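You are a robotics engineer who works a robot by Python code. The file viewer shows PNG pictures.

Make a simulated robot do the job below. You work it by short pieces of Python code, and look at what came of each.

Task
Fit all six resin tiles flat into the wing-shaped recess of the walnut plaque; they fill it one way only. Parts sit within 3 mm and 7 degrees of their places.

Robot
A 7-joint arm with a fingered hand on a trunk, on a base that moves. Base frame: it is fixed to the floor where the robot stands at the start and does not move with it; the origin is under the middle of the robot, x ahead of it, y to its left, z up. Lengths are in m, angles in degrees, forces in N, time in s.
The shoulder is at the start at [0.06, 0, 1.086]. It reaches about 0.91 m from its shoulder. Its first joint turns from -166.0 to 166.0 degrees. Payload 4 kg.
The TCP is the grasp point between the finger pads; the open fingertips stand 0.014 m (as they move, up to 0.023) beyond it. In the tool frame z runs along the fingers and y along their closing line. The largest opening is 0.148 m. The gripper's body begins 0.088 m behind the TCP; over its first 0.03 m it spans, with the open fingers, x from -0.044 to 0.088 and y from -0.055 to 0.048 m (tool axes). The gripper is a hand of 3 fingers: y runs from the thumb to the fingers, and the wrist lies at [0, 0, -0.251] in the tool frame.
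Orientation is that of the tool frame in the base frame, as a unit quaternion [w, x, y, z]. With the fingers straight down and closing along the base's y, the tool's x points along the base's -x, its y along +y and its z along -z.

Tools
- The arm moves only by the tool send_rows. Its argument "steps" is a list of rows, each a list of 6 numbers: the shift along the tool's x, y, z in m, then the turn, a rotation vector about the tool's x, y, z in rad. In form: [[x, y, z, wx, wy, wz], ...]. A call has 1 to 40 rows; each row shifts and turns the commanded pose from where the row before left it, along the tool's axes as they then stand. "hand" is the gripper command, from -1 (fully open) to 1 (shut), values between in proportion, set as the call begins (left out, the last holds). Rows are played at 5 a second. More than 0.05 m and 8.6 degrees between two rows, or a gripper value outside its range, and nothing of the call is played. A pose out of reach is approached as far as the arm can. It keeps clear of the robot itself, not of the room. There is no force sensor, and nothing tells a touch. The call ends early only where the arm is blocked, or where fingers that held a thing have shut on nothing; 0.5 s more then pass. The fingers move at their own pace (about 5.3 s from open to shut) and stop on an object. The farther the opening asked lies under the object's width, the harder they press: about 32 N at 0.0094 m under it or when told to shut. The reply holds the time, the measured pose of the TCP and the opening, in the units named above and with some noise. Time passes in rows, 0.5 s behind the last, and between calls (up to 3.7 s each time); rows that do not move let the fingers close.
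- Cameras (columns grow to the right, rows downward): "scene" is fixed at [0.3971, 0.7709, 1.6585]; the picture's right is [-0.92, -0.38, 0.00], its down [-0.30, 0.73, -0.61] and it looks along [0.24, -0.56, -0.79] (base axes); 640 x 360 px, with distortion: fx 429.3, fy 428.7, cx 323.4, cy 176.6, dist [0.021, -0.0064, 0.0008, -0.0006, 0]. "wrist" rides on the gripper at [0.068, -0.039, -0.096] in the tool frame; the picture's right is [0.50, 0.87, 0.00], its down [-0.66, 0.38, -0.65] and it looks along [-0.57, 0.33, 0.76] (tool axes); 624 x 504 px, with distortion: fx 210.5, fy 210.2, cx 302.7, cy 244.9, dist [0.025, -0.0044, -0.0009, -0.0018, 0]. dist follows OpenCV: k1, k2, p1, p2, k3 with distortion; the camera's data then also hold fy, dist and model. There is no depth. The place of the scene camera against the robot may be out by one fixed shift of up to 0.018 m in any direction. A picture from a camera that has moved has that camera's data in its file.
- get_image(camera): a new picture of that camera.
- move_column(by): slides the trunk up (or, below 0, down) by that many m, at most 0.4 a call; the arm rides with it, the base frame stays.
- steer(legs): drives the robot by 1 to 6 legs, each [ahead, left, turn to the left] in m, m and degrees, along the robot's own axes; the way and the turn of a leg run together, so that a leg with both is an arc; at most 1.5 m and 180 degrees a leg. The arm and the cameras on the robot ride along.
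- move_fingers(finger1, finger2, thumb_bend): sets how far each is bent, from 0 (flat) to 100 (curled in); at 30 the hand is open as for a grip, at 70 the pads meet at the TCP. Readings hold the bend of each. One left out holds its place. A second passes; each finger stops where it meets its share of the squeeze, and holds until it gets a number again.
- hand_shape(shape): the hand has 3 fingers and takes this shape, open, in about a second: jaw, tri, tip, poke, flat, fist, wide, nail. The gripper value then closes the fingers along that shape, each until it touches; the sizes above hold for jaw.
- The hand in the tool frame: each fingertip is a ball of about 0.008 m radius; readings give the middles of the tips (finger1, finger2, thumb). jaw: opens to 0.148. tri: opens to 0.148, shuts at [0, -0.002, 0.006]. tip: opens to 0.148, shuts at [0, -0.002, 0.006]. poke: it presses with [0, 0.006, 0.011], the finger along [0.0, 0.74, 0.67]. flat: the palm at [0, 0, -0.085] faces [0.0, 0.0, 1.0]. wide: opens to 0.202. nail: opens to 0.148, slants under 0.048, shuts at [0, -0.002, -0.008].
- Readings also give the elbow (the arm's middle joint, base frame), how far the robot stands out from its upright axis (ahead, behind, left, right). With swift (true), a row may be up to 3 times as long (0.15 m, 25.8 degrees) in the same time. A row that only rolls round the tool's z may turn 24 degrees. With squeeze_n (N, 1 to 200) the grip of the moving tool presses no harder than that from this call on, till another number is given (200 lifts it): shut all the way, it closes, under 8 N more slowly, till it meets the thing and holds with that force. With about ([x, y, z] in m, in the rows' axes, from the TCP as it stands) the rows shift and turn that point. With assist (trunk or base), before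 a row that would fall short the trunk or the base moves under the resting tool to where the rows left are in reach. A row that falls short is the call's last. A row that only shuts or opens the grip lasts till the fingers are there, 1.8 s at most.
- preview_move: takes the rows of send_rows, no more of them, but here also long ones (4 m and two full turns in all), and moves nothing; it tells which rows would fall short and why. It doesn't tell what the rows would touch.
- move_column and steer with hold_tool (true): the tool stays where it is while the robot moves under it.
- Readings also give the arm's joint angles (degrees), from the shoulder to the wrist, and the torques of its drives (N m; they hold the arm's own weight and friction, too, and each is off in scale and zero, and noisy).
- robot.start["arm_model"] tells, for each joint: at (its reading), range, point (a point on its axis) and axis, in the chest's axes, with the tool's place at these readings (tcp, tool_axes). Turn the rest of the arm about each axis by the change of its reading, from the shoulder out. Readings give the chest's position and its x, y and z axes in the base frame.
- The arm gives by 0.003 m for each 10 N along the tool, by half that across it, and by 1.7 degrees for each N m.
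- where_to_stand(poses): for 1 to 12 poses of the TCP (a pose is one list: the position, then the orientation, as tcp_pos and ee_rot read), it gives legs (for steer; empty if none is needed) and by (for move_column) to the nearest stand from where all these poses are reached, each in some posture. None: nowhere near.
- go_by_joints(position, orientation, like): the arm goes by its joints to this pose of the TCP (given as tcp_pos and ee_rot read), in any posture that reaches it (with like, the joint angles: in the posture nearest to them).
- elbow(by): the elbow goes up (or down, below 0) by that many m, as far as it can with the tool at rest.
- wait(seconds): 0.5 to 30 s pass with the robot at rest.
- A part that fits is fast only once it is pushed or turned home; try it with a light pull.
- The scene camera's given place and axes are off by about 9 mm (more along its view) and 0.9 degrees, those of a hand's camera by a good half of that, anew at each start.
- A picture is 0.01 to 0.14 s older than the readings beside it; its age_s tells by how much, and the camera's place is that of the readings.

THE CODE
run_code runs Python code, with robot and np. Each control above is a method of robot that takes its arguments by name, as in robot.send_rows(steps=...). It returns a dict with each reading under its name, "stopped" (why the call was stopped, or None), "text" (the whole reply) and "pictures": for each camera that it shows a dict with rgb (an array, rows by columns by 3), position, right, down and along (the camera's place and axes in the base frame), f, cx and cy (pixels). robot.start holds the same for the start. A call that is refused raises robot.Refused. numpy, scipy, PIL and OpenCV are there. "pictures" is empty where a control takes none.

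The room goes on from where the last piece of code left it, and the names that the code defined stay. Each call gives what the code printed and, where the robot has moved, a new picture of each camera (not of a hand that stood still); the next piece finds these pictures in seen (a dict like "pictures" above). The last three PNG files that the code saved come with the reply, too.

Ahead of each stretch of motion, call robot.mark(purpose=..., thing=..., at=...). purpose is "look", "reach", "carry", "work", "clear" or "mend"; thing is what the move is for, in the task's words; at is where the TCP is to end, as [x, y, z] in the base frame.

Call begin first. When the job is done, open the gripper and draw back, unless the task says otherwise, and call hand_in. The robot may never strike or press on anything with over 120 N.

Request:
begin()

```text
The code runs in /workdir/runs/start0.
clock: 0.0
tcp_pos: [0.3218, -0.1399, 1.1103]
ee_rot: [0.0, 0.0, 1.0, -0.001]
width: 0.1481
shape: jaw
bend: [30.0, 30.0, 30.0]
fingertips: [[0.0712, 0.0409, 0.0063], [-0.0713, 0.041, 0.0058], [0.0, -0.0815, 0.0054]]
joint angles: [10.6, -10.4, -15.3, 117.5, -2.9, 72.5, -114.8]
joint torques: [-0.77, -6.97, 0.2, -4.62, -0.06, 0.02, 0.04]
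elbow: [0.0329, -0.0055, 1.4274]
trunk travel left (down, up): [-0.521, 0.069]
robot x, y, heading: [-0.0005, 0.0008, -0.1]
stands out: [0.404, 0.285, 0.335, 0.261]
chest position: [0.0002, 0.001, 1.0867]
chest axes: [[1.0, 0.0, 0.0], [0.0, 1.0, 0.0], [0.0, 0.0, 1.0]]
at 0 s; pictures: scene, wrist
```

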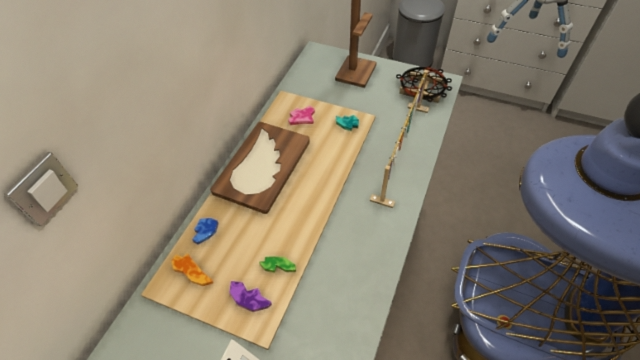

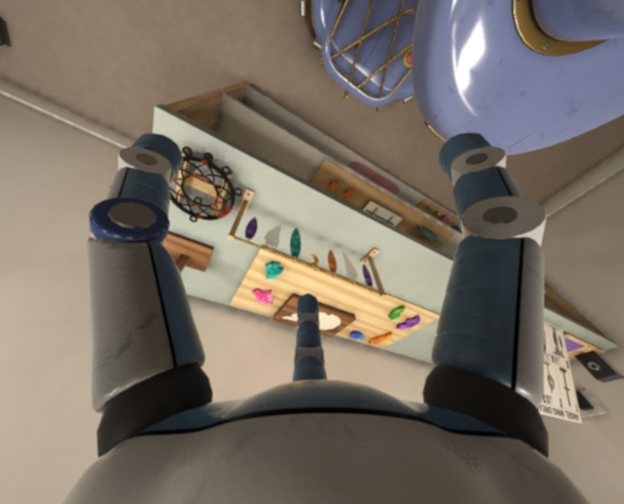

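```python
import numpy as np, cv2
from PIL import Image
s=robot.start
print({k:v for k,v in s.items() if k not in('pictures',)})
for k,p in s['pictures'].items():
    print(k,{a:b for a,b in p.items() if a!='rgb'})
im=s['pictures']['scene']['rgb']
Image.fromarray(im[60:360,120:480]).resize((1440,1200),Image.BICUBIC).save('a.png')
im=s['pictures']['wrist']['rgb']
Image.fromarray(im[130:370,150:470]).resize((1280,960),Image.BICUBIC).save('b.png')
```

```text
{'stopped': None, 'text': 'clock: 0.0\ntcp_pos: [0.3218, -0.1399, 1.1103]\nee_rot: [0.0, 0.0, 1.0, -0.001]\nwidth: 0.1481\nshape: jaw\nbend: [30.0, 30.0, 30.0]\nfingertips: [[0.0712, 0.0409, 0.0063], [-0.0713, 0.041, 0.0058], [0.0, -0.0815, 0.0054]]\njoint angles: [10.6, -10.4, -15.3, 117.5, -2.9, 72.5, -114.8]\njoint torques: [-0.77, -6.97, 0.2, -4.62, -0.06, 0.02, 0.04]\nelbow: [0.0329, -0.0055, 1.4274]\ntrunk travel left (down, up): [-0.521, 0.069]\nrobot x, y, heading: [-0.0005, 0.0008, -0.1]\nstands out: [0.404, 0.285, 0.335, 0.261]\nchest position: [0.0002, 0.001, 1.0867]\nchest axes: [[1.0, 0.0, 0.0], [0.0, 1.0, 0.0], [0.0, 0.0, 1.0]]', 'clock': 0.0, 'tcp_pos': [0.3218, -0.1399, 1.1103], 'ee_rot': [0.0, 0.0, 1.0, -0.001], 'width': 0.1481, 'shape': 'jaw', 'bend': [30.0, 30.0, 30.0], 'fingertips': [[0.0712, 0.0409, 0.0063], [-0.0713, 0.041, 0.0058], [0.0, -0.0815, 0.0054]], 'joint angles': [10.6, -10.4, -15.3, 117.5, -2.9, 72.5, -114.8], 'joint torques': [-0.77, -6.97, 0.2, -4.62, -0.06, 0.02, 0.04], 'elbow': [0.0329, -0.0055, 1.4274], 'trunk travel left (down, up)': [-0.521, 0.069], 'robot x, y, heading': [-0.0005, 0.0008, -0.1], 'stands out': [0.404, 0.285, 0.335, 0.261], 'chest position': [0.0002, 0.001, 1.0867], 'chest axes': [[1.0, 0.0, 0.0], [0.0, 1.0, 0.0], [0.0, 0.0, 1.0]], 'arm_model': {'at': [10.61, -10.4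, -15.3, 117.54, -2.86, 72.52, -114.81], 'range': [[-164.0, 164.0], [-84.0, 118.0], [-147.0, 147.0], [2.0, 147.0], [-164.0, 164.0], [-115.0, 115.0], [-172.0, 172.0]], 'point': [[0.06, 0.0, -0.1617], [0.06, 0.0, 0.0002], [0.0421, 0.0033, 0.0995], [0.0325, -0.0047, 0.3376], [0.1313, -0.0524, 0.3413], [0.3217, -0.1404, 0.2753], [0.3217, -0.1404, 0.2053]], 'axis': [[0.0, 0.0, -1.0], [0.1841, 0.9829, 0.0], [-0.1775, 0.0332, 0.9836], [0.4327, 0.9003, 0.0477], [0.8658, -0.4002, -0.3004], [0.4196, 0.9077, 0.0001], [0.0, 0.0001, -1.0]], 'slides': [False, False, False, False, False, False, False], 'tcp': [0.3217, -0.1404, 0.0246], 'tool_axes': [[-1.0, 0.0001, 0.0], [0.0001, 1.0, 0.0001], [0.0, 0.0001, -1.0]]}}
scene {'position': array([0.3971, 0.7709, 1.6585]), 'right': array([-0.9232, -0.3843,  0.    ]), 'down': array([-0.304 ,  0.7303, -0.6118]), 'along': array([ 0.2351, -0.5648, -0.791 ]), 'f': 429.3, 'cx': 323.4, 'cy': 176.6, 'fy': 428.7, 'dist': array([ 0.021 , -0.0064,  0.0008, -0.0006,  0.    ]), 'model': 'radial', 'age_s': 0.039}
wrist {'position': array([ 0.2552, -0.18  ,  1.2071]), 'right': array([-4.998e-01,  8.662e-01, -2.000e-04]), 'down': array([0.6557, 0.3786, 0.6534]), 'along': array([ 0.566 ,  0.3264, -0.7571]), 'f': 210.5, 'cx': 302.7, 'cy': 244.9, 'fy': 210.2, 'dist': array([ 0.025 , -0.0044, -0.0009, -0.0018,  0.    ]), 'model': 'radial', 'age_s': 0.042}
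at 0 s; pictures: a.png, b.png
```

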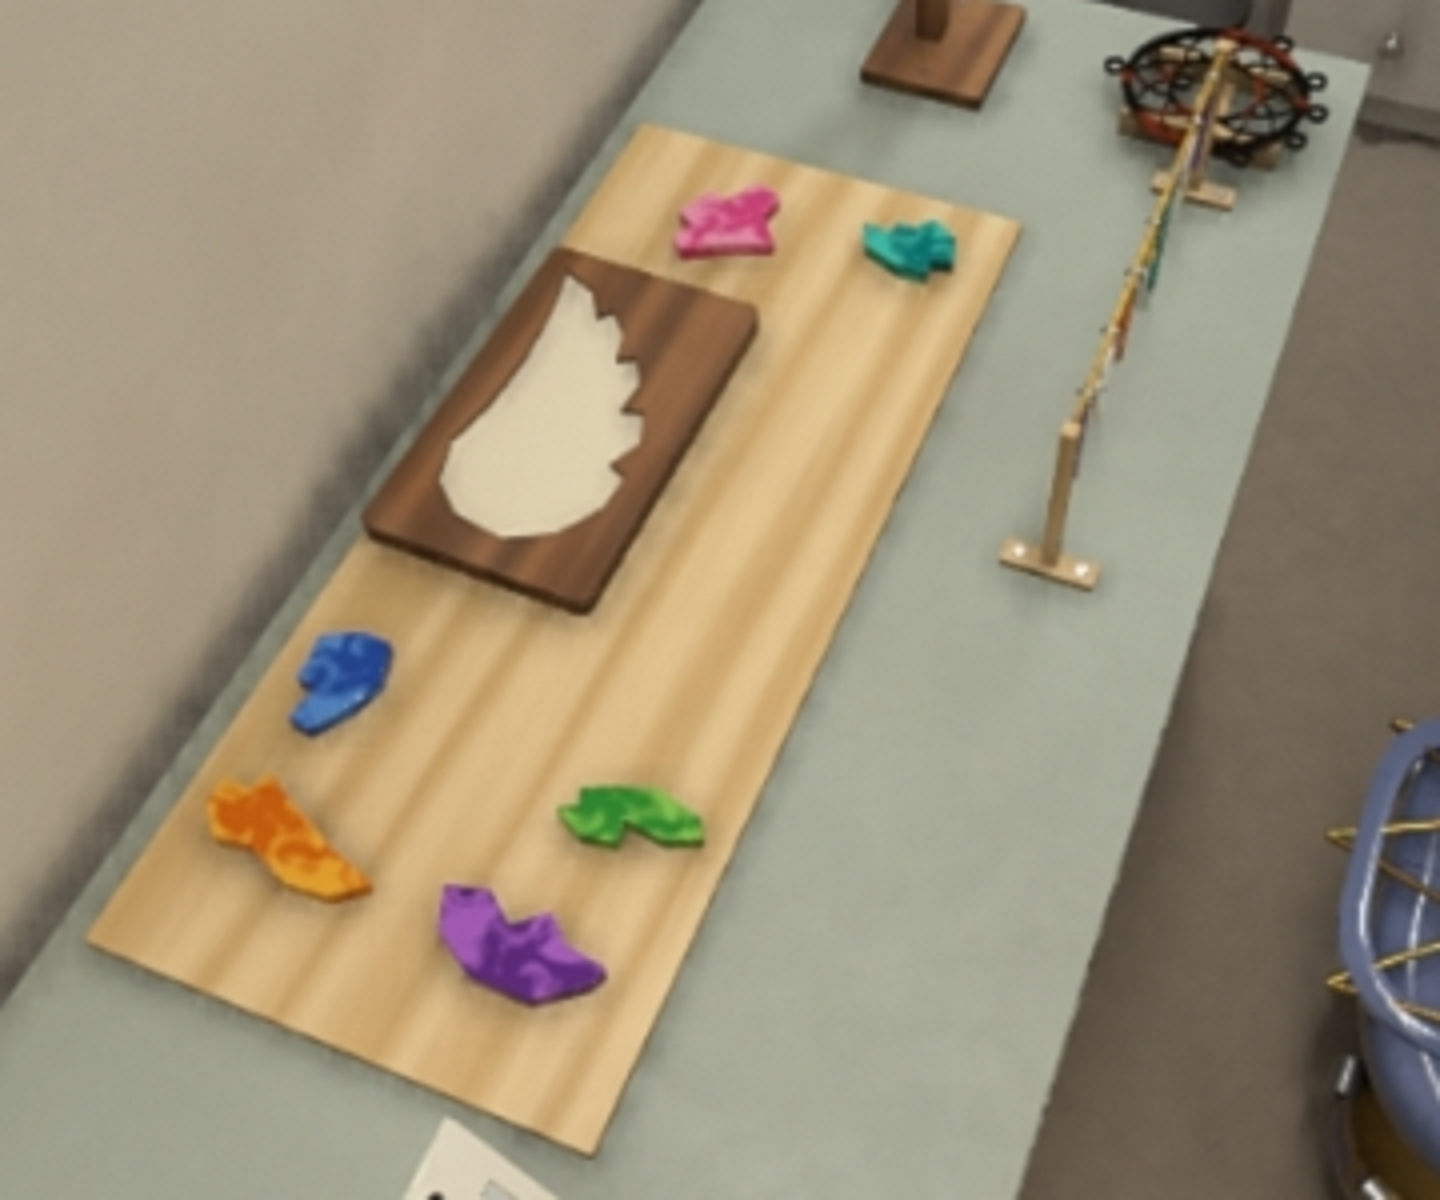

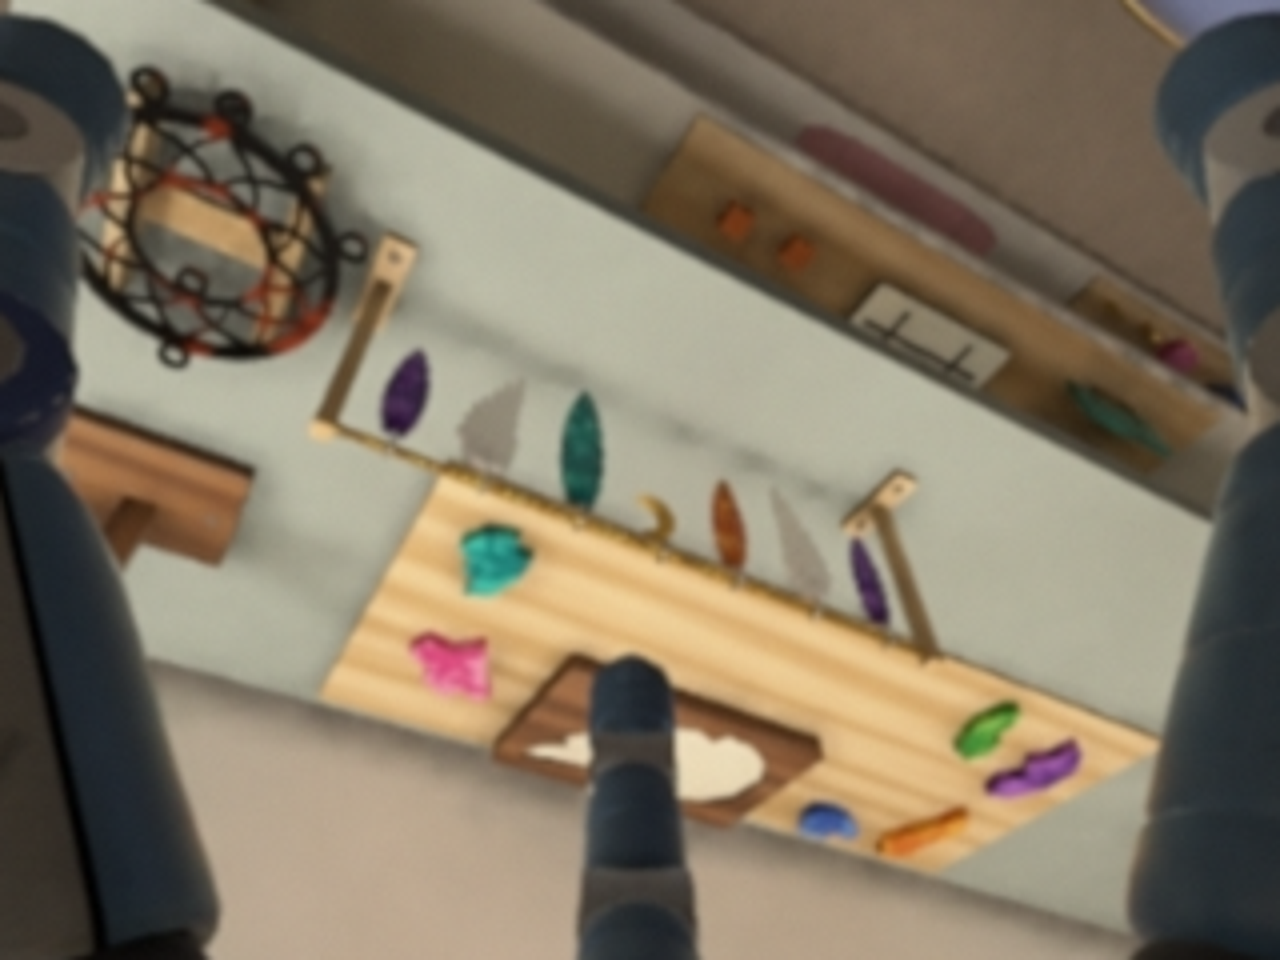

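```python
from scipy.spatial.transform import Rotation as Rot
from scipy.optimize import least_squares
def KD(p):
    return np.array([[p['f'],0,p['cx']],[0,p['fy'],p['cy']],[0,0,1.]]),np.array(p['dist'],float)
def Rc(p): return np.array([p['right'],p['down'],p['along']],float).T
def rays(p,uv):
    K,D=KD(p); uv=np.array(uv,float).reshape(-1,1,2)
    n=cv2.undistortPoints(uv,K,D).reshape(-1,2)
    d=np.c_[n,np.ones(len(n))]@Rc(p).T
    return d/np.linalg.norm(d,axis=1)[:,None]
def onz(p,uv,z):
    d=rays(p,uv); o=np.array(p['position'])
    return o+d*((z-o[2])/d[:,2])[:,None]
def proj(p,P):
    P=np.array(P,float).reshape(-1,3)
    c=(P-np.array(p['position']))@Rc(p)
    x=c[:,0]/c[:,2]; y=c[:,1]/c[:,2]
    k1,k2,p1,p2,k3=p['dist']; r2=x*x+y*y
    g=1+k1*r2+k2*r2*r2+k3*r2**3
    xd=x*g+2*p1*x*y+p2*(r2+2*x*x); yd=y*g+p1*(r2+2*y*y)+2*p2*x*y
    return np.c_[xd*p['f']+p['cx'],yd*p['fy']+p['cy']]
def tri(obs):
    A=np.zeros((3,3));b=np.zeros(3)
    for p,uv in obs:
        d=rays(p,[uv])[0];M=np.eye(3)-np.outer(d,d);A+=M;b+=M@p['position']
    X=np.linalg.solve(A,b)
    return X,[np.round(proj(p,X)[0]-uv,1) for p,uv in obs]
S0=s['pictures']['scene'];W0=s['pictures']['wrist']
a=lambda x,y:np.array([120+(x+.5)/4-.5,60+(y+.5)/4-.5]); b=lambda x,y:np.array([150+(x+.5)/4-.5,130+(y+.5)/4-.5])
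for n,u,v in [('board near right',a(1022,222),b(442,475)),('board far right',a(641,124),b(320,697)),('board near left',a(595,1157),b(1160,745)),('board far left',a(86,941),b(935,872)),('teal',a(912,248),b(495,560)),('pink',a(728,222),b(455,665)),('green',a(630,812),b(986,730)),('purple',a(520,948),b(1035,770)),('blue',a(343,678),b(828,822)),('post L top',a(1070,428),b(932,657)),('post R top',a(1225,45),b(322,430)),('plaq',a(757,310),b(575,655)),('plaq',a(590,603),b(822,745))]:
    print(n,*tri([(S0,u),(W0,v)]))
ims=[robot.get_image(camera='scene') for i in range(12)]
print(ims[0].keys(), ims[-1].get('clock'))
```

```text
board near right [ 0.60389211 -0.09506146  0.81405976] [array([-1.2, -2.1]), array([ 2. , -1.9])]
board far right [ 0.89444838 -0.08685015  0.80714679] [array([-0.1, -0.4]), array([ 0.3, -0.3])]
board near left [0.59615013 0.58302856 0.80053452] [array([-2.9, -2.8]), array([ 1.9, -1.3])]
board far left [0.88448382 0.58824776 0.80381144] [array([-1.3, -1.8]), array([ 0.7, -0.7])]
teal [ 0.66171473 -0.03561003  0.81597118] [array([-0.4, -0.8]), array([ 0.6, -0.6])]
pink [ 0.78942508 -0.01129297  0.81400106] [array([-0.2, -0.5]), array([ 0.4, -0.4])]
green [0.65313317 0.41965322 0.81006837] [array([-0.6, -0.7]), array([ 0.5, -0.4])]
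purple [0.67518308 0.50765455 0.80871615] [array([-1.8, -2.1]), array([ 1.2, -1. ])]
blue [0.84326711 0.40581548 0.81138409] [array([-1.1, -1.7]), array([ 0.8, -0.9])]
post L top [0.49880321 0.16591242 0.92485662] [array([-0.8, -0.9]), array([ 0.9, -0.8])]
post R top [ 0.49987277 -0.17399304  0.93671557] [array([-0.3, -0.6]), array([ 0.9, -0.8])]
plaq [0.7335153  0.06204322 0.81598696] [array([0.2, 0.4]), array([-0.3,  0.3])]
plaq [0.73482835 0.30874599 0.8141878 ] [array([-0.9, -1.3]), array([ 0.7, -0.8])]
dict_keys(['stopped', 'text', 'taken', 'pictures']) None
at 0 s; pictures: none, as the robot has not moved
```

```python
print(ims[0]['text'],ims[0]['taken'])
def grab(cam,n=8):
    ps=[robot.get_image(camera=cam)['pictures'][cam] for i in range(n)]
    p=dict(ps[-1]); p['rgb']=np.mean([q['rgb'].astype(np.float32) for q in ps],0)
    for k in('position','right','down','along'): p[k]=np.mean([q[k] for q in ps],0)
    p['sd']=np.std([q['position'] for q in ps],0)
    return p
print(np.std([q['pictures']['scene']['rgb'].astype(float) for q in ims],0).mean())
S0=grab('scene',16); W0=grab('wrist',16); print(W0['sd'],W0['position'])
def ortho(p,z,x0,x1,y0,y1,res,interp=cv2.INTER_CUBIC):
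    # up = +x, left = +y
    xs=x1-np.arange(int(round((x1-x0)/res)))*res; ys=y1-np.arange(int(round((y1-y0)/res)))*res
    X,Y=np.meshgrid(xs,ys,indexing='ij')
    P=np.c_[X.ravel(),Y.ravel(),np.full(X.size,z)]
    uv=proj(p,P).astype(np.float32)
    c=(P-np.array(p['position']))@Rc(p)
    bad=(c[:,2]<=0)|((c[:,0]**2+c[:,1]**2)>5*c[:,2]**2)
    uv[bad]=-100
    uv=uv.reshape(X.shape+(2,))
    return cv2.remap(p['rgb'].astype(np.float32),uv[...,0],uv[...,1],interp)
def save(n,a): Image.fromarray(np.clip(a,0,255).astype(np.uint8)).save(n)
def grid(im,x0,x1,y0,y1,res,step=0.05):
    im=np.ascontiguousarray(np.clip(im,0,255).astype(np.uint8))
    for x in np.arange(np.ceil(x0/step)*step,x1,step):
        r=int(round((x1-x)/res)); cv2.line(im,(0,r),(12,r),(0,0,0),1); cv2.putText(im,'%.2f'%x,(14,r+4),0,0.4,(0,0,0),1)
    for y in np.arange(np.ceil(y0/step)*step,y1,step):
        c=int(round((y1-y)/res)); cv2.line(im,(c,0),(c,12),(0,0,0),1); cv2.putText(im,'%.2f'%y,(c-14,24),0,0.4,(0,0,0),1)
    return im
B=(0.56,0.93,-0.12,0.62,0.0005)
save('a.png',grid(ortho(S0,0.812,*B),*B))
B=(0.2,1.05,-0.5,0.9,0.001)
save('b.png',grid(ortho(S0,0.803,*B),*B,0.1))
```

```text
taken 
0.7164882106939802
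[5.55111512e-17 2.77555756e-17 2.22044605e-16] [ 0.2552 -0.18    1.2071]
at 0 s; pictures: a.png, b.png
```

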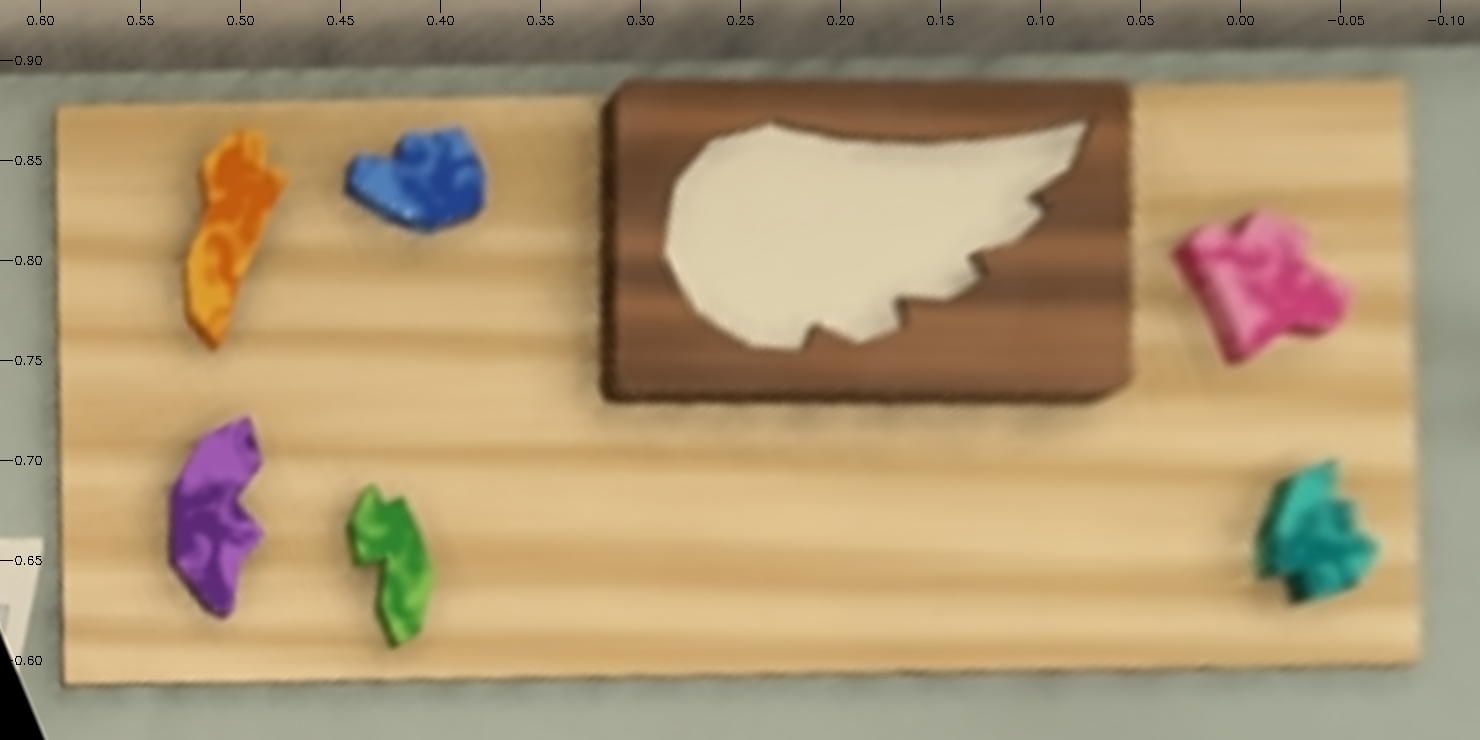

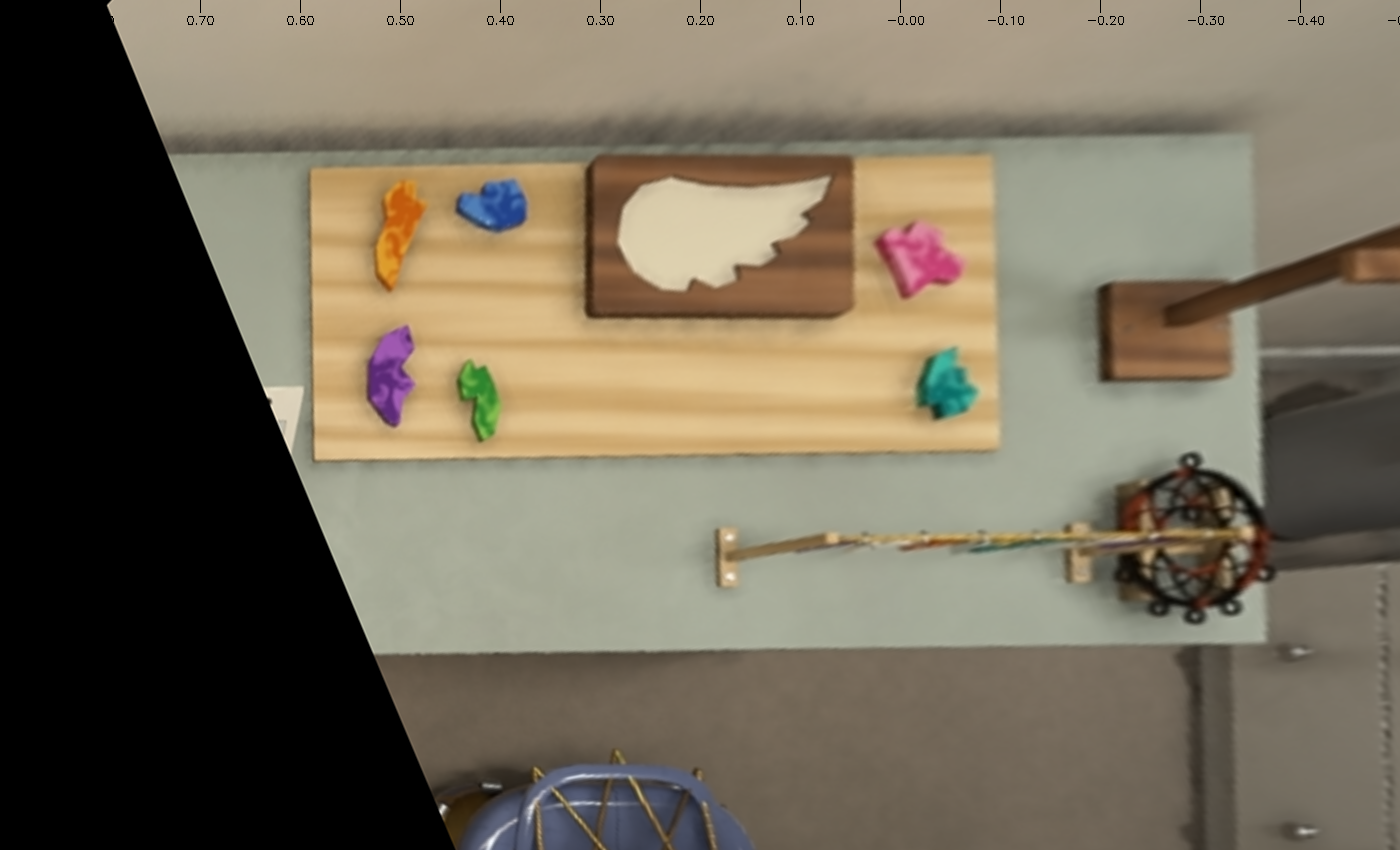

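```python
cen=dict(orange=(0.812,0.505),blue=(0.84,0.41),purple=(0.671,0.512),green=(0.647,0.425),pink=(0.786,-0.01),teal=(0.664,-0.038))
tiles=[]
for n,(x,y) in cen.items():
    B=(x-.065,x+.065,y-.065,y+.065,0.00025)
    tiles.append(grid(ortho(S0,0.812,*B,cv2.INTER_LANCZOS4),*B,0.02))
save('a.png',np.vstack([np.hstack(tiles[:3]),np.hstack(tiles[3:])]))
B=(0.72,0.90,0.04,0.33,0.00025)
save('b.png',grid(ortho(S0,0.815,*B,cv2.INTER_LANCZOS4),*B,0.02))
save('c.png',cv2.resize(W0['rgb'],None,fx=2.4,fy=2.4,interpolation=cv2.INTER_CUBIC))
```

```text
at 0 s; pictures: a.png, b.png, c.png
```

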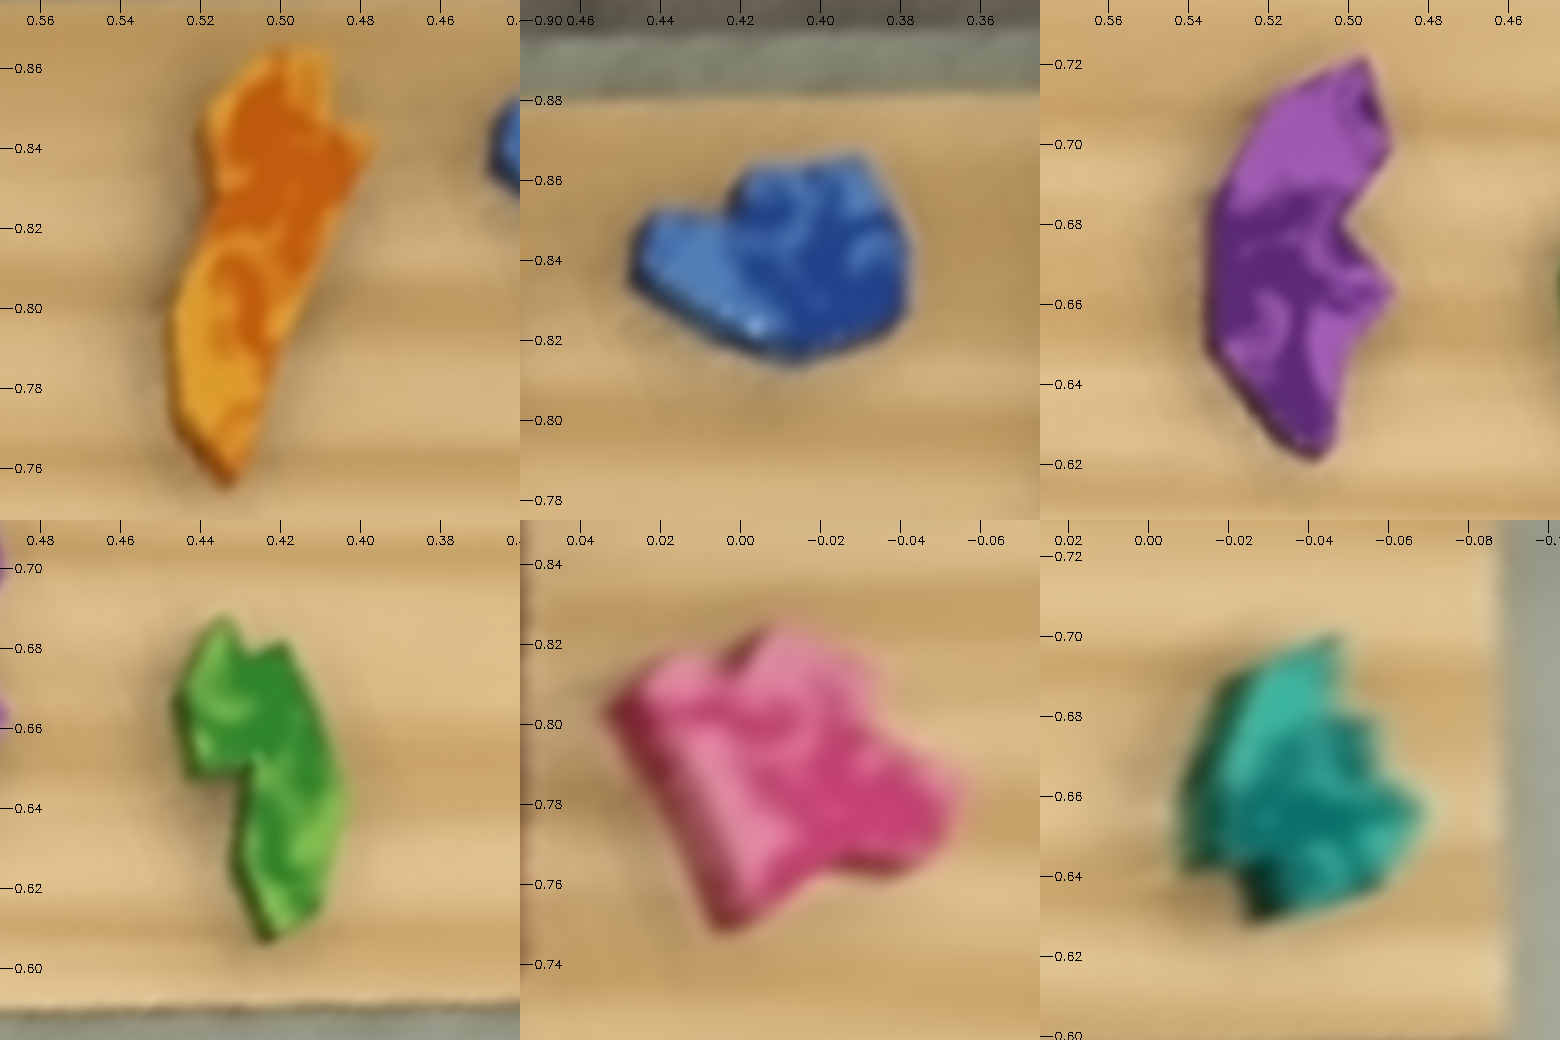

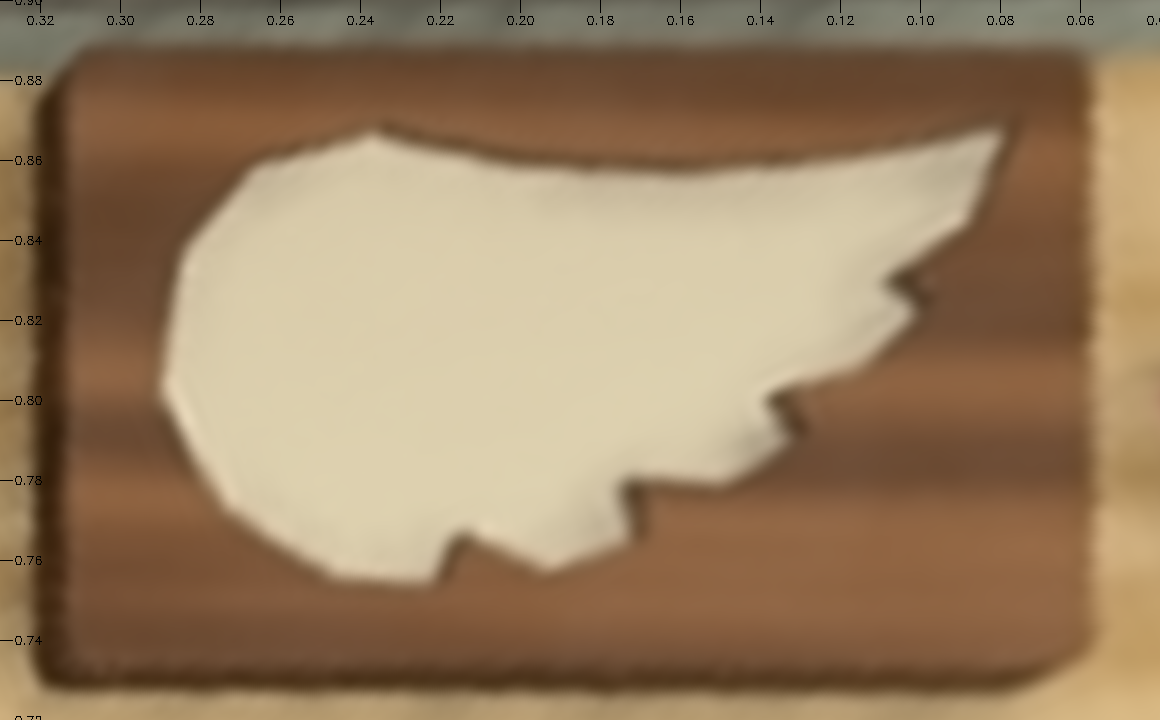

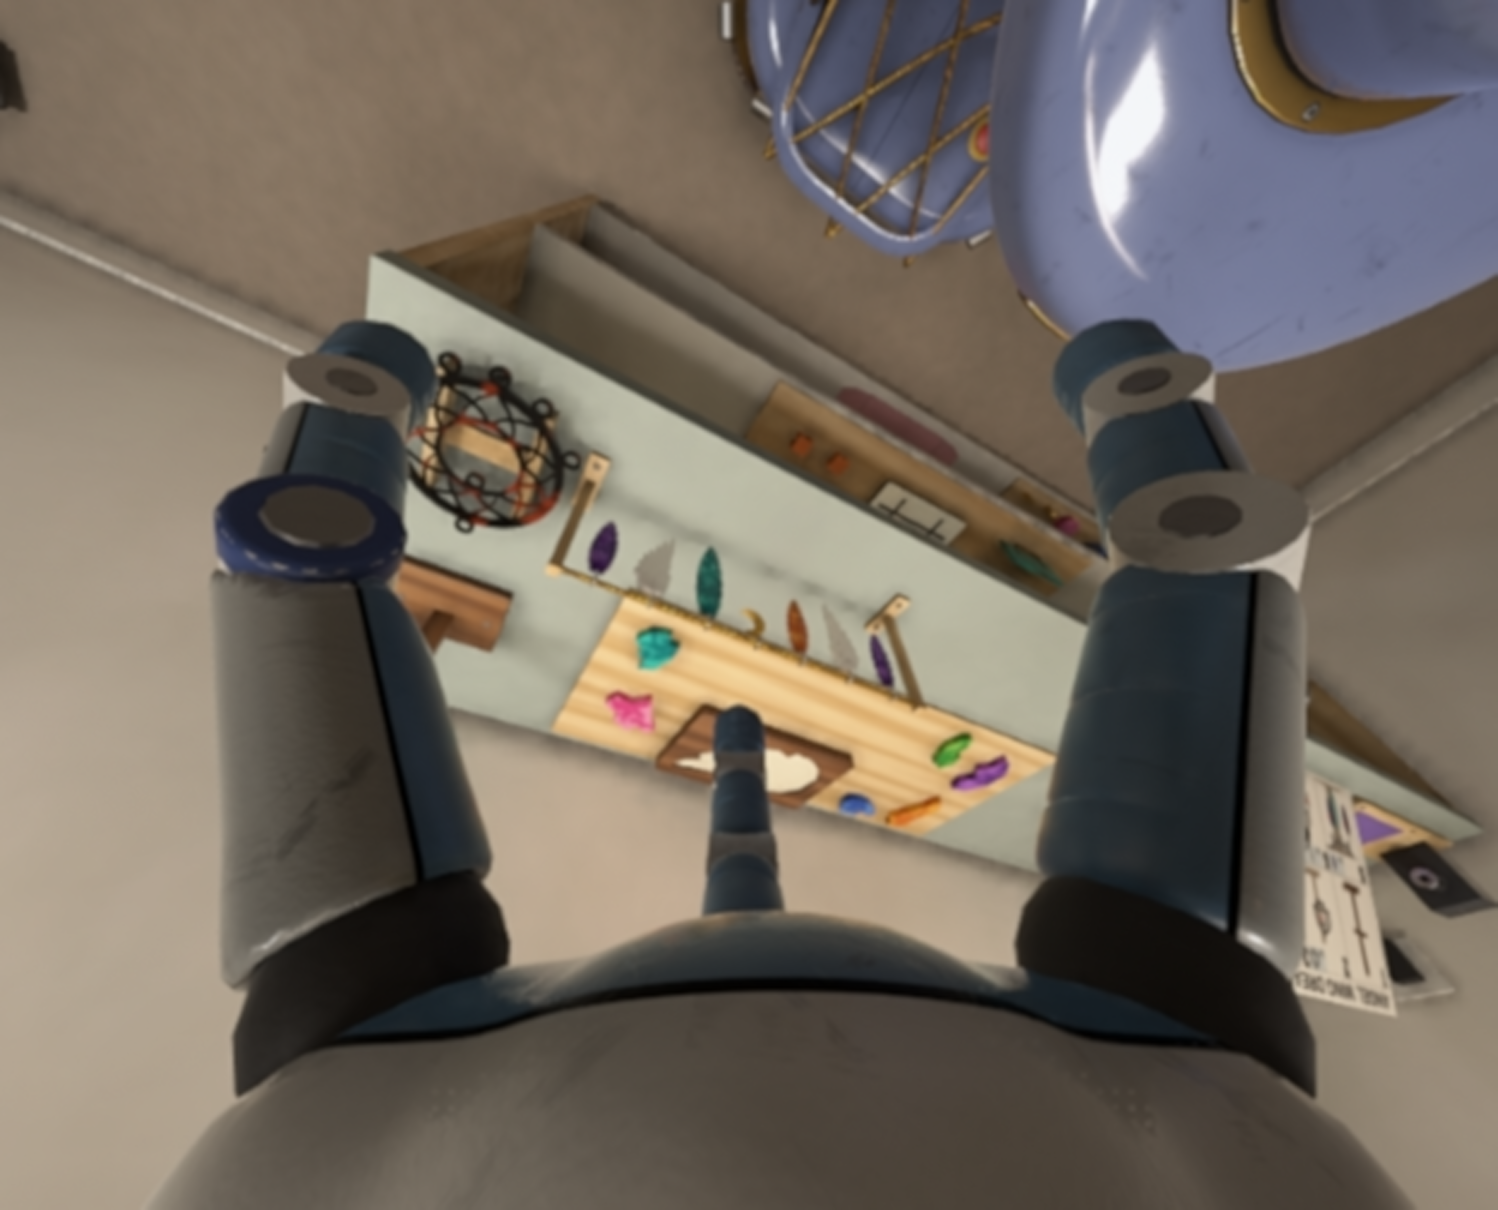

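```python
print('wall foot wrist',onz(W0,np.array([[0,187],[325,342],[1498,355],[1305,490]])/2.4,0))
print('wall foot scene',onz(S0,[[391,40],[384,52]],0))
print('table front',onz(W0,np.array([[372,255],[1085,625],[1480,830]])/2.4,0.803))
print('table back',onz(W0,np.array([[450,708],[1035,872]])/2.4,0.803))
print('table foot',onz(W0,np.array([[595,197],[800,325],[1100,525]])/2.4,0.0))
for z in (0.1,0.2,0.3,0.4):print('base',onz(W0,np.array([[905,265],[830,235],[768,155]])/2.4,z)[:,:2].round(3).tolist(),onz(S0,[[452,268],[453,305]],z)[:,:2].round(3).tolist())
def px2(n,pts,ox,oy):
    x,y=cen[n]; pts=np.array(pts,float)-[ox,oy]
    return np.c_[x+.065-pts[:,1]*.00025,y+.065-pts[:,0]*.00025]
rough=dict(
orange=px2('orange',[(275,47),(330,50),(330,122),(378,135),(322,255),(280,350),(235,482),(180,415),(176,305),(220,200),(205,110)],0,0),
blue=px2('blue',[(655,208),(730,210),(745,165),(860,153),(908,235),(902,315),(800,352),(725,335),(643,280)],520,0),
purple=px2('purple',[(1367,55),(1393,148),(1342,222),(1395,290),(1350,350),(1332,440),(1315,455),(1280,438),(1215,345),(1218,210),(1275,100)],1040,0),
green=px2('green',[(227,615),(248,655),(287,640),(325,715),(348,795),(322,905),(275,935),(243,860),(255,760),(198,768),(186,695)],0,520),
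pink=px2('pink',[(640,690),(680,652),(735,680),(775,622),(878,665),(868,725),(968,780),(940,840),(900,858),(825,850),(752,910),(705,790)],520,520),
teal=px2('teal',[(1342,633),(1335,708),(1380,718),(1378,775),(1430,805),(1385,880),(1283,908),(1265,850),(1220,855),(1220,780),(1252,678)],1040,520))
w=np.array([(375,122),(510,152),(680,163),(850,150),(1022,112),(982,215),(912,270),(935,300),(875,360),(790,392),(808,435),(735,485),(642,482),(650,535),(550,574),(478,530),(450,582),(335,580),(225,515),(160,390),(182,255),(252,162)],float)
wing=np.c_[0.90-w[:,1]*.00025,0.33-w[:,0]*.00025]
def area(P): return abs(np.sum(P[:,0]*np.roll(P[:,1],-1)-P[:,1]*np.roll(P[:,0],-1)))/2
def centroid(P):
    c=P[:,0]*np.roll(P[:,1],-1)-P[:,1]*np.roll(P[:,0],-1)
    return ((P+np.roll(P,-1,0))*c[:,None]).sum(0)/(3*c.sum())
print({n:round(area(P)*1e6) for n,P in rough.items()},sum(area(P) for P in rough.values())*1e6,area(wing)*1e6)
import os; print(os.cpu_count())
```

```text
wall foot wrist [[ 0.98224825 -1.29108753  0.        ]
 [ 0.98060612 -0.77511856  0.        ]
 [-0.28505022  1.48375658  0.        ]
 [ 0.09181256  1.50364106  0.        ]]
wall foot scene [[ 9.16168135e-01 -1.61407561e+00 -2.22044605e-16]
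 [ 9.19386463e-01 -1.47595060e+00  0.00000000e+00]]
table front [[ 0.42180801 -0.35520616  0.803     ]
 [ 0.4046272   0.36957208  0.803     ]
 [ 0.38651544  1.4006677   0.803     ]]
table back [[ 0.92019124 -0.21558353  0.803     ]
 [ 0.90233072  0.91149232  0.803     ]]
table foot [[ 0.44200621 -0.35571998  0.        ]
 [ 0.42569024  0.10259747  0.        ]
 [ 0.42705054  1.13875649  0.        ]]
base [[0.233, 0.189], [0.266, 0.041], [0.232, -0.114]] [[0.219, -0.117], [0.184, 0.03]]
base [[0.235, 0.156], [0.265, 0.021], [0.234, -0.12]] [[0.23, -0.06], [0.197, 0.078]]
base [[0.237, 0.123], [0.264, 0.001], [0.236, -0.126]] [[0.242, -0.003], [0.211, 0.125]]
base [[0.239, 0.089], [0.263, -0.019], [0.238, -0.132]] [[0.253, 0.054], [0.225, 0.173]]
{'orange': 2834, 'blue': 2352, 'purple': 2914, 'green': 1757, 'pink': 3056, 'teal': 2124} 15036.156250000042 16837.874999999996
2
at 0 s; pictures: none, as the robot has not moved
```

```python
import time
from scipy import ndimage as ndi
def R2(a): return np.array([[np.cos(a),-np.sin(a)],[np.sin(a),np.cos(a)]])
res=0.001; X0,Y0=0.70,0.02; H,Wd=230,330
def rast(P,shape,org,res=res):
    m=np.zeros(shape,np.uint8)
    q=np.c_[(P[:,1]-org[1])/res,(P[:,0]-org[0])/res]
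    cv2.fillPoly(m,[np.round(q*16).astype(np.int32)],1,shift=4); return m
free0=rast(wing,(H,Wd),(X0,Y0))
loc={n:P-centroid(P) for n,P in rough.items()}
T={}
for n,P in loc.items():
    r=int(np.abs(np.linalg.norm(P,axis=1)).max()/res)+5
    T[n]=[]
    for a in range(0,360,4):
        m=rast(P@R2(np.radians(a)).T,(2*r+1,2*r+1),(-r*res,-r*res))
        din=ndi.distance_transform_edt(m); dout=ndi.distance_transform_edt(1-m)
        k=(((dout>0)&(dout<=3.5))*1.0-np.clip(din-0.7,0,3)*1.5).astype(np.float32)
        T[n].append((a,r,k))
def cands(n,free,top=3):
    occ=(1-free).astype(np.float32); out=[]
    for a,r,k in T[n]:
        sc=cv2.filter2D(occ,-1,k,borderType=cv2.BORDER_REPLICATE)
        i,j=np.unravel_index(sc.argmax(),sc.shape); out.append((float(sc[i,j]),a,X0+i*res,Y0+j*res))
    out.sort(reverse=True); o=[]
    for c in out:
        if all(abs((c[1]-d[1]+180)%360-180)>15 or np.hypot(c[2]-d[2],c[3]-d[3])>0.01 for d in o): o.append(c)
        if len(o)>=top: break
    return o
t=time.time()
beam=[(0,{},free0)]
for lev in range(6):
    nb=[]
    for sc,pl,free in beam:
        for n in loc:
            if n in pl: continue
            for c in cands(n,free,2):
                if lev==0: print(n,c)
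                f=free&(1-rast(loc[n]@R2(np.radians(c[1])).T+c[2:],(H,Wd),(X0,Y0)))
                nb.append((sc+c[0],{**pl,n:c},f))
    nb.sort(key=lambda x:-x[0]); beam=[];keys=set()
    for b_ in nb:
        k=tuple(sorted((n,c[1]//20,round(c[2]*50),round(c[3]*50)) for n,c in b_[1].items()))
        if k not in keys: keys.add(k); beam.append(b_)
        if len(beam)>=4: break
print(time.time()-t)
col=dict(orange=(240,140,20),blue=(40,90,200),purple=(140,60,170),green=(60,160,40),pink=(230,90,150),teal=(20,160,150))
def drawsol(polys,wing,B=(0.72,0.90,0.04,0.33,0.00025),im=None,fill=True):
    x0,x1,y0,y1,r=B
    if im is None: im=np.full((int(round((x1-x0)/r)),int(round((y1-y0)/r)),3),255,np.uint8)
    im=np.ascontiguousarray(np.clip(im,0,255).astype(np.uint8))
    f=lambda P:np.round(np.c_[(y1-P[:,1])/r,(x1-P[:,0])/r]*16).astype(np.int32)
    for n,P in polys.items():
        if fill: cv2.fillPoly(im,[f(P)],col[n],cv2.LINE_AA,shift=4)
    for n,P in polys.items(): cv2.polylines(im,[f(P)],True,(0,0,0),1,cv2.LINE_AA,shift=4)
    if wing is not None: cv2.polylines(im,[f(wing)],True,(255,0,0),1,cv2.LINE_AA,shift=4)
    return grid(im,*B,0.02)
for b_ in beam: print(b_[0],b_[1])
save('a.png',drawsol({n:loc[n]@R2(np.radians(c[1])).T+c[2:] for n,c in beam[0][1].items()},wing))
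```

```text
orange (360.54998779296875, 120, np.float64(0.847), np.float64(0.131))
orange (256.7786865234375, 112, np.float64(0.845), np.float64(0.177))
blue (205.1507568359375, 348, np.float64(0.7769999999999999), np.float64(0.241))
blue (200.95736694335938, 220, np.float64(0.841), np.float64(0.252))
purple (368.70648193359375, 56, np.float64(0.7849999999999999), np.float64(0.255))
purple (354.7588806152344, 352, np.float64(0.822), np.float64(0.266))
green (253.12867736816406, 112, np.float64(0.8059999999999999), np.float64(0.137))
green (252.73193359375, 88, np.float64(0.852), np.float64(0.241))
pink (213.39581298828125, 248, np.float64(0.836), np.float64(0.13))
pink (203.5500030517578, 244, np.float64(0.834), np.float64(0.162))
teal (194.53604125976562, 340, np.float64(0.833), np.float64(0.26))
teal (186.72207641601562, 84, np.float64(0.7799999999999999), np.float64(0.245))
20.720486640930176
1944.6422729492188 {'purple': (354.7588806152344, 352, np.float64(0.822), np.float64(0.266)), 'pink': (310.7860412597656, 232, np.float64(0.839), np.float64(0.214)), 'orange': (392.43603515625, 120, np.float64(0.846), np.float64(0.139)), 'blue': (323.1720886230469, 240, np.float64(0.7839999999999999), np.float64(0.236)), 'teal': (273.307373046875, 324, np.float64(0.7919999999999999), np.float64(0.19)), 'green': (290.1818542480469, 100, np.float64(0.815), np.float64(0.135))}
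1941.0971069335938 {'purple': (354.7588806152344, 352, np.float64(0.822), np.float64(0.266)), 'pink': (310.7860412597656, 232, np.float64(0.839), np.float64(0.214)), 'orange': (392.43603515625, 120, np.float64(0.846), np.float64(0.139)), 'teal': (283.6827087402344, 332, np.float64(0.7829999999999999), np.float64(0.236)), 'blue': (296.911376953125, 248, np.float64(0.7889999999999999), np.float64(0.189)), 'green': (302.5220642089844, 112, np.float64(0.8049999999999999), np.float64(0.138))}
1933.6464385986328 {'purple': (354.7588806152344, 352, np.float64(0.822), np.float64(0.266)), 'pink': (310.7860412597656, 232, np.float64(0.839), np.float64(0.214)), 'orange': (392.43603515625, 120, np.float64(0.846), np.float64(0.139)), 'blue': (323.1720886230469, 240, np.float64(0.7839999999999999), np.float64(0.236)), 'green': (253.12867736816406, 112, np.float64(0.8059999999999999), np.float64(0.137)), 'teal': (299.3647155761719, 316, np.float64(0.7869999999999999), np.float64(0.189))}
1916.5208435058594 {'purple': (354.7588806152344, 352, np.float64(0.822), np.float64(0.266)), 'pink': (310.7860412597656, 232, np.float64(0.839), np.float64(0.214)), 'orange': (392.43603515625, 120, np.float64(0.846), np.float64(0.139)), 'teal': (283.6827087402344, 332, np.float64(0.7829999999999999), np.float64(0.236)), 'blue': (296.911376953125, 248, np.float64(0.7889999999999999), np.float64(0.189)), 'green': (277.94580078125, 100, np.float64(0.815), np.float64(0.135))}
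at 0 s; pictures: a.png
```

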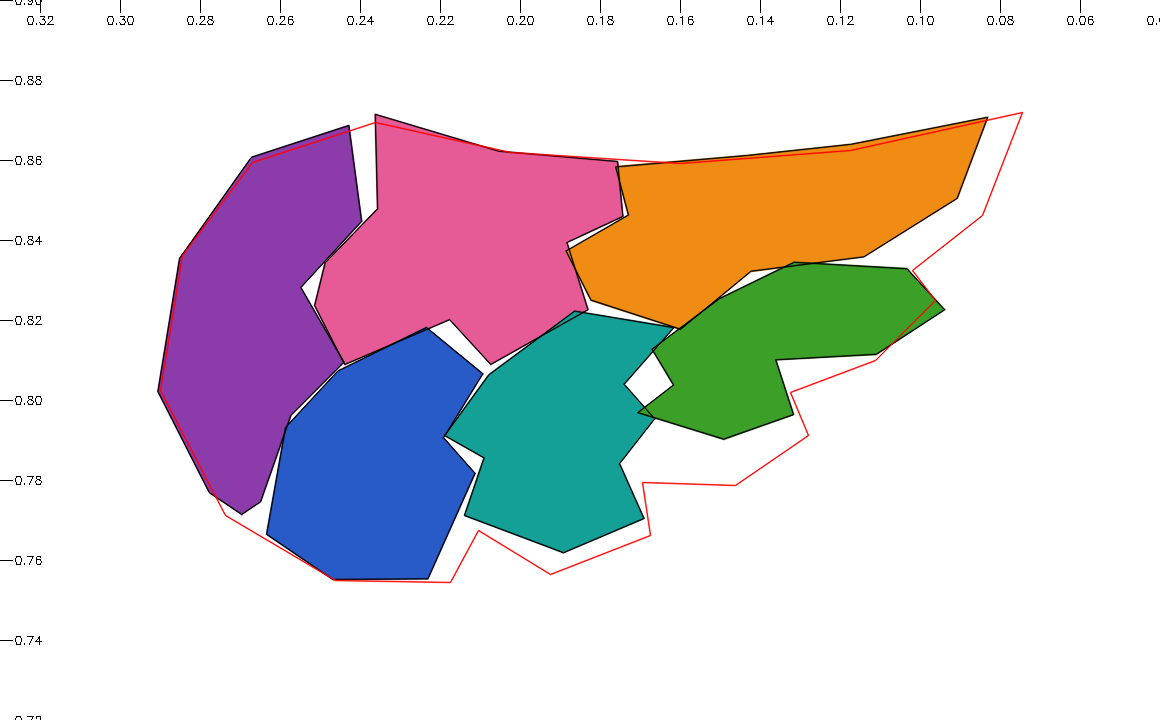

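```python
def sdist(Q,P):
    # signed distance of points Q to polygon P (neg inside)
    A=P;Bq=np.roll(P,-1,0);E=Bq-A
    d=Q[:,None,:]-A[None]
    t=np.clip((d*E).sum(2)/(E*E).sum(1),0,1)
    D=np.linalg.norm(d-t[...,None]*E,axis=2).min(1)
    c=((A[None,:,1]>Q[:,None,1])!=(Bq[None,:,1]>Q[:,None,1]))&(Q[:,None,0]<E[None,:,0]*(Q[:,None,1]-A[None,:,1])/(E[None,:,1]+1e-18)+A[None,:,0])
    return np.where(c.sum(1)%2==1,-D,D)
def samp(P,ds=0.003):
    out=[]
    for a_,b_ in zip(P,np.roll(P,-1,0)):
        k=max(1,int(np.linalg.norm(b_-a_)/ds)); out+= [a_+(b_-a_)*(i+.5)/k for i in range(k)]
    return np.array(out)
def place(P,q): return P@R2(q[2]).T+q[:2]
def fitlayout(loc,wing,init):
    names=list(init); sp={n:samp(loc[n]) for n in names}; sw=samp(wing)
    def f(v):
        q=v[:-1].reshape(-1,3); g=v[-1]; Ps={n:place(loc[n],q[i]) for i,n in enumerate(names)}; r=[]
        for i,n in enumerate(names):
            Q=place(sp[n],q[i]); d=np.min([sdist(Q,Ps[m]) for m in names if m!=n]+[-sdist(Q,wing)],0); r.append(d-g)
        r.append(np.min([sdist(sw,Ps[m]) for m in names],0)-g)
        return np.concatenate(r)*1000
    v0=np.r_[np.concatenate([init[n] for n in names]),0.002]
    o=least_squares(f,v0,loss='soft_l1',x_scale=[.001,.001,.02]*len(names)+[.001])
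    return {n:o.x[3*i:3*i+3] for i,n in enumerate(names)},o.x[-1],np.sqrt(np.mean(o.fun**2))
ims_=[]
for b_ in beam[1:3]:
    sol,g,rms=fitlayout(loc,wing,{n:np.array([c[2],c[3],np.radians(c[1])]) for n,c in b_[1].items()})
    print(g,rms,{n:(q[:2].round(4).tolist(),round(np.degrees(q[2]),1)) for n,q in sol.items()})
    ims_.append(drawsol({n:place(loc[n],q) for n,q in sol.items()},wing))
save('a.png',np.vstack(ims_))
```

```text
0.0017385512952826602 1.451000413580296 {'purple': ([0.8216, 0.2631], np.float64(349.6)), 'pink': ([0.8367, 0.2116], np.float64(234.0)), 'orange': ([0.844, 0.1343], np.float64(119.2)), 'teal': ([0.7829, 0.2332], np.float64(320.9)), 'blue': ([0.7893, 0.1869], np.float64(238.0)), 'green': ([0.8081, 0.1368], np.float64(114.1))}
0.0018216075120524103 1.114934035782061 {'purple': ([0.8213, 0.2632], np.float64(350.6)), 'pink': ([0.8367, 0.2118], np.float64(233.4)), 'orange': ([0.8438, 0.1347], np.float64(119.4)), 'blue': ([0.7835, 0.2325], np.float64(237.8)), 'green': ([0.8083, 0.1368], np.float64(113.2)), 'teal': ([0.7892, 0.1864], np.float64(321.2))}
at 0 s; pictures: a.png
```

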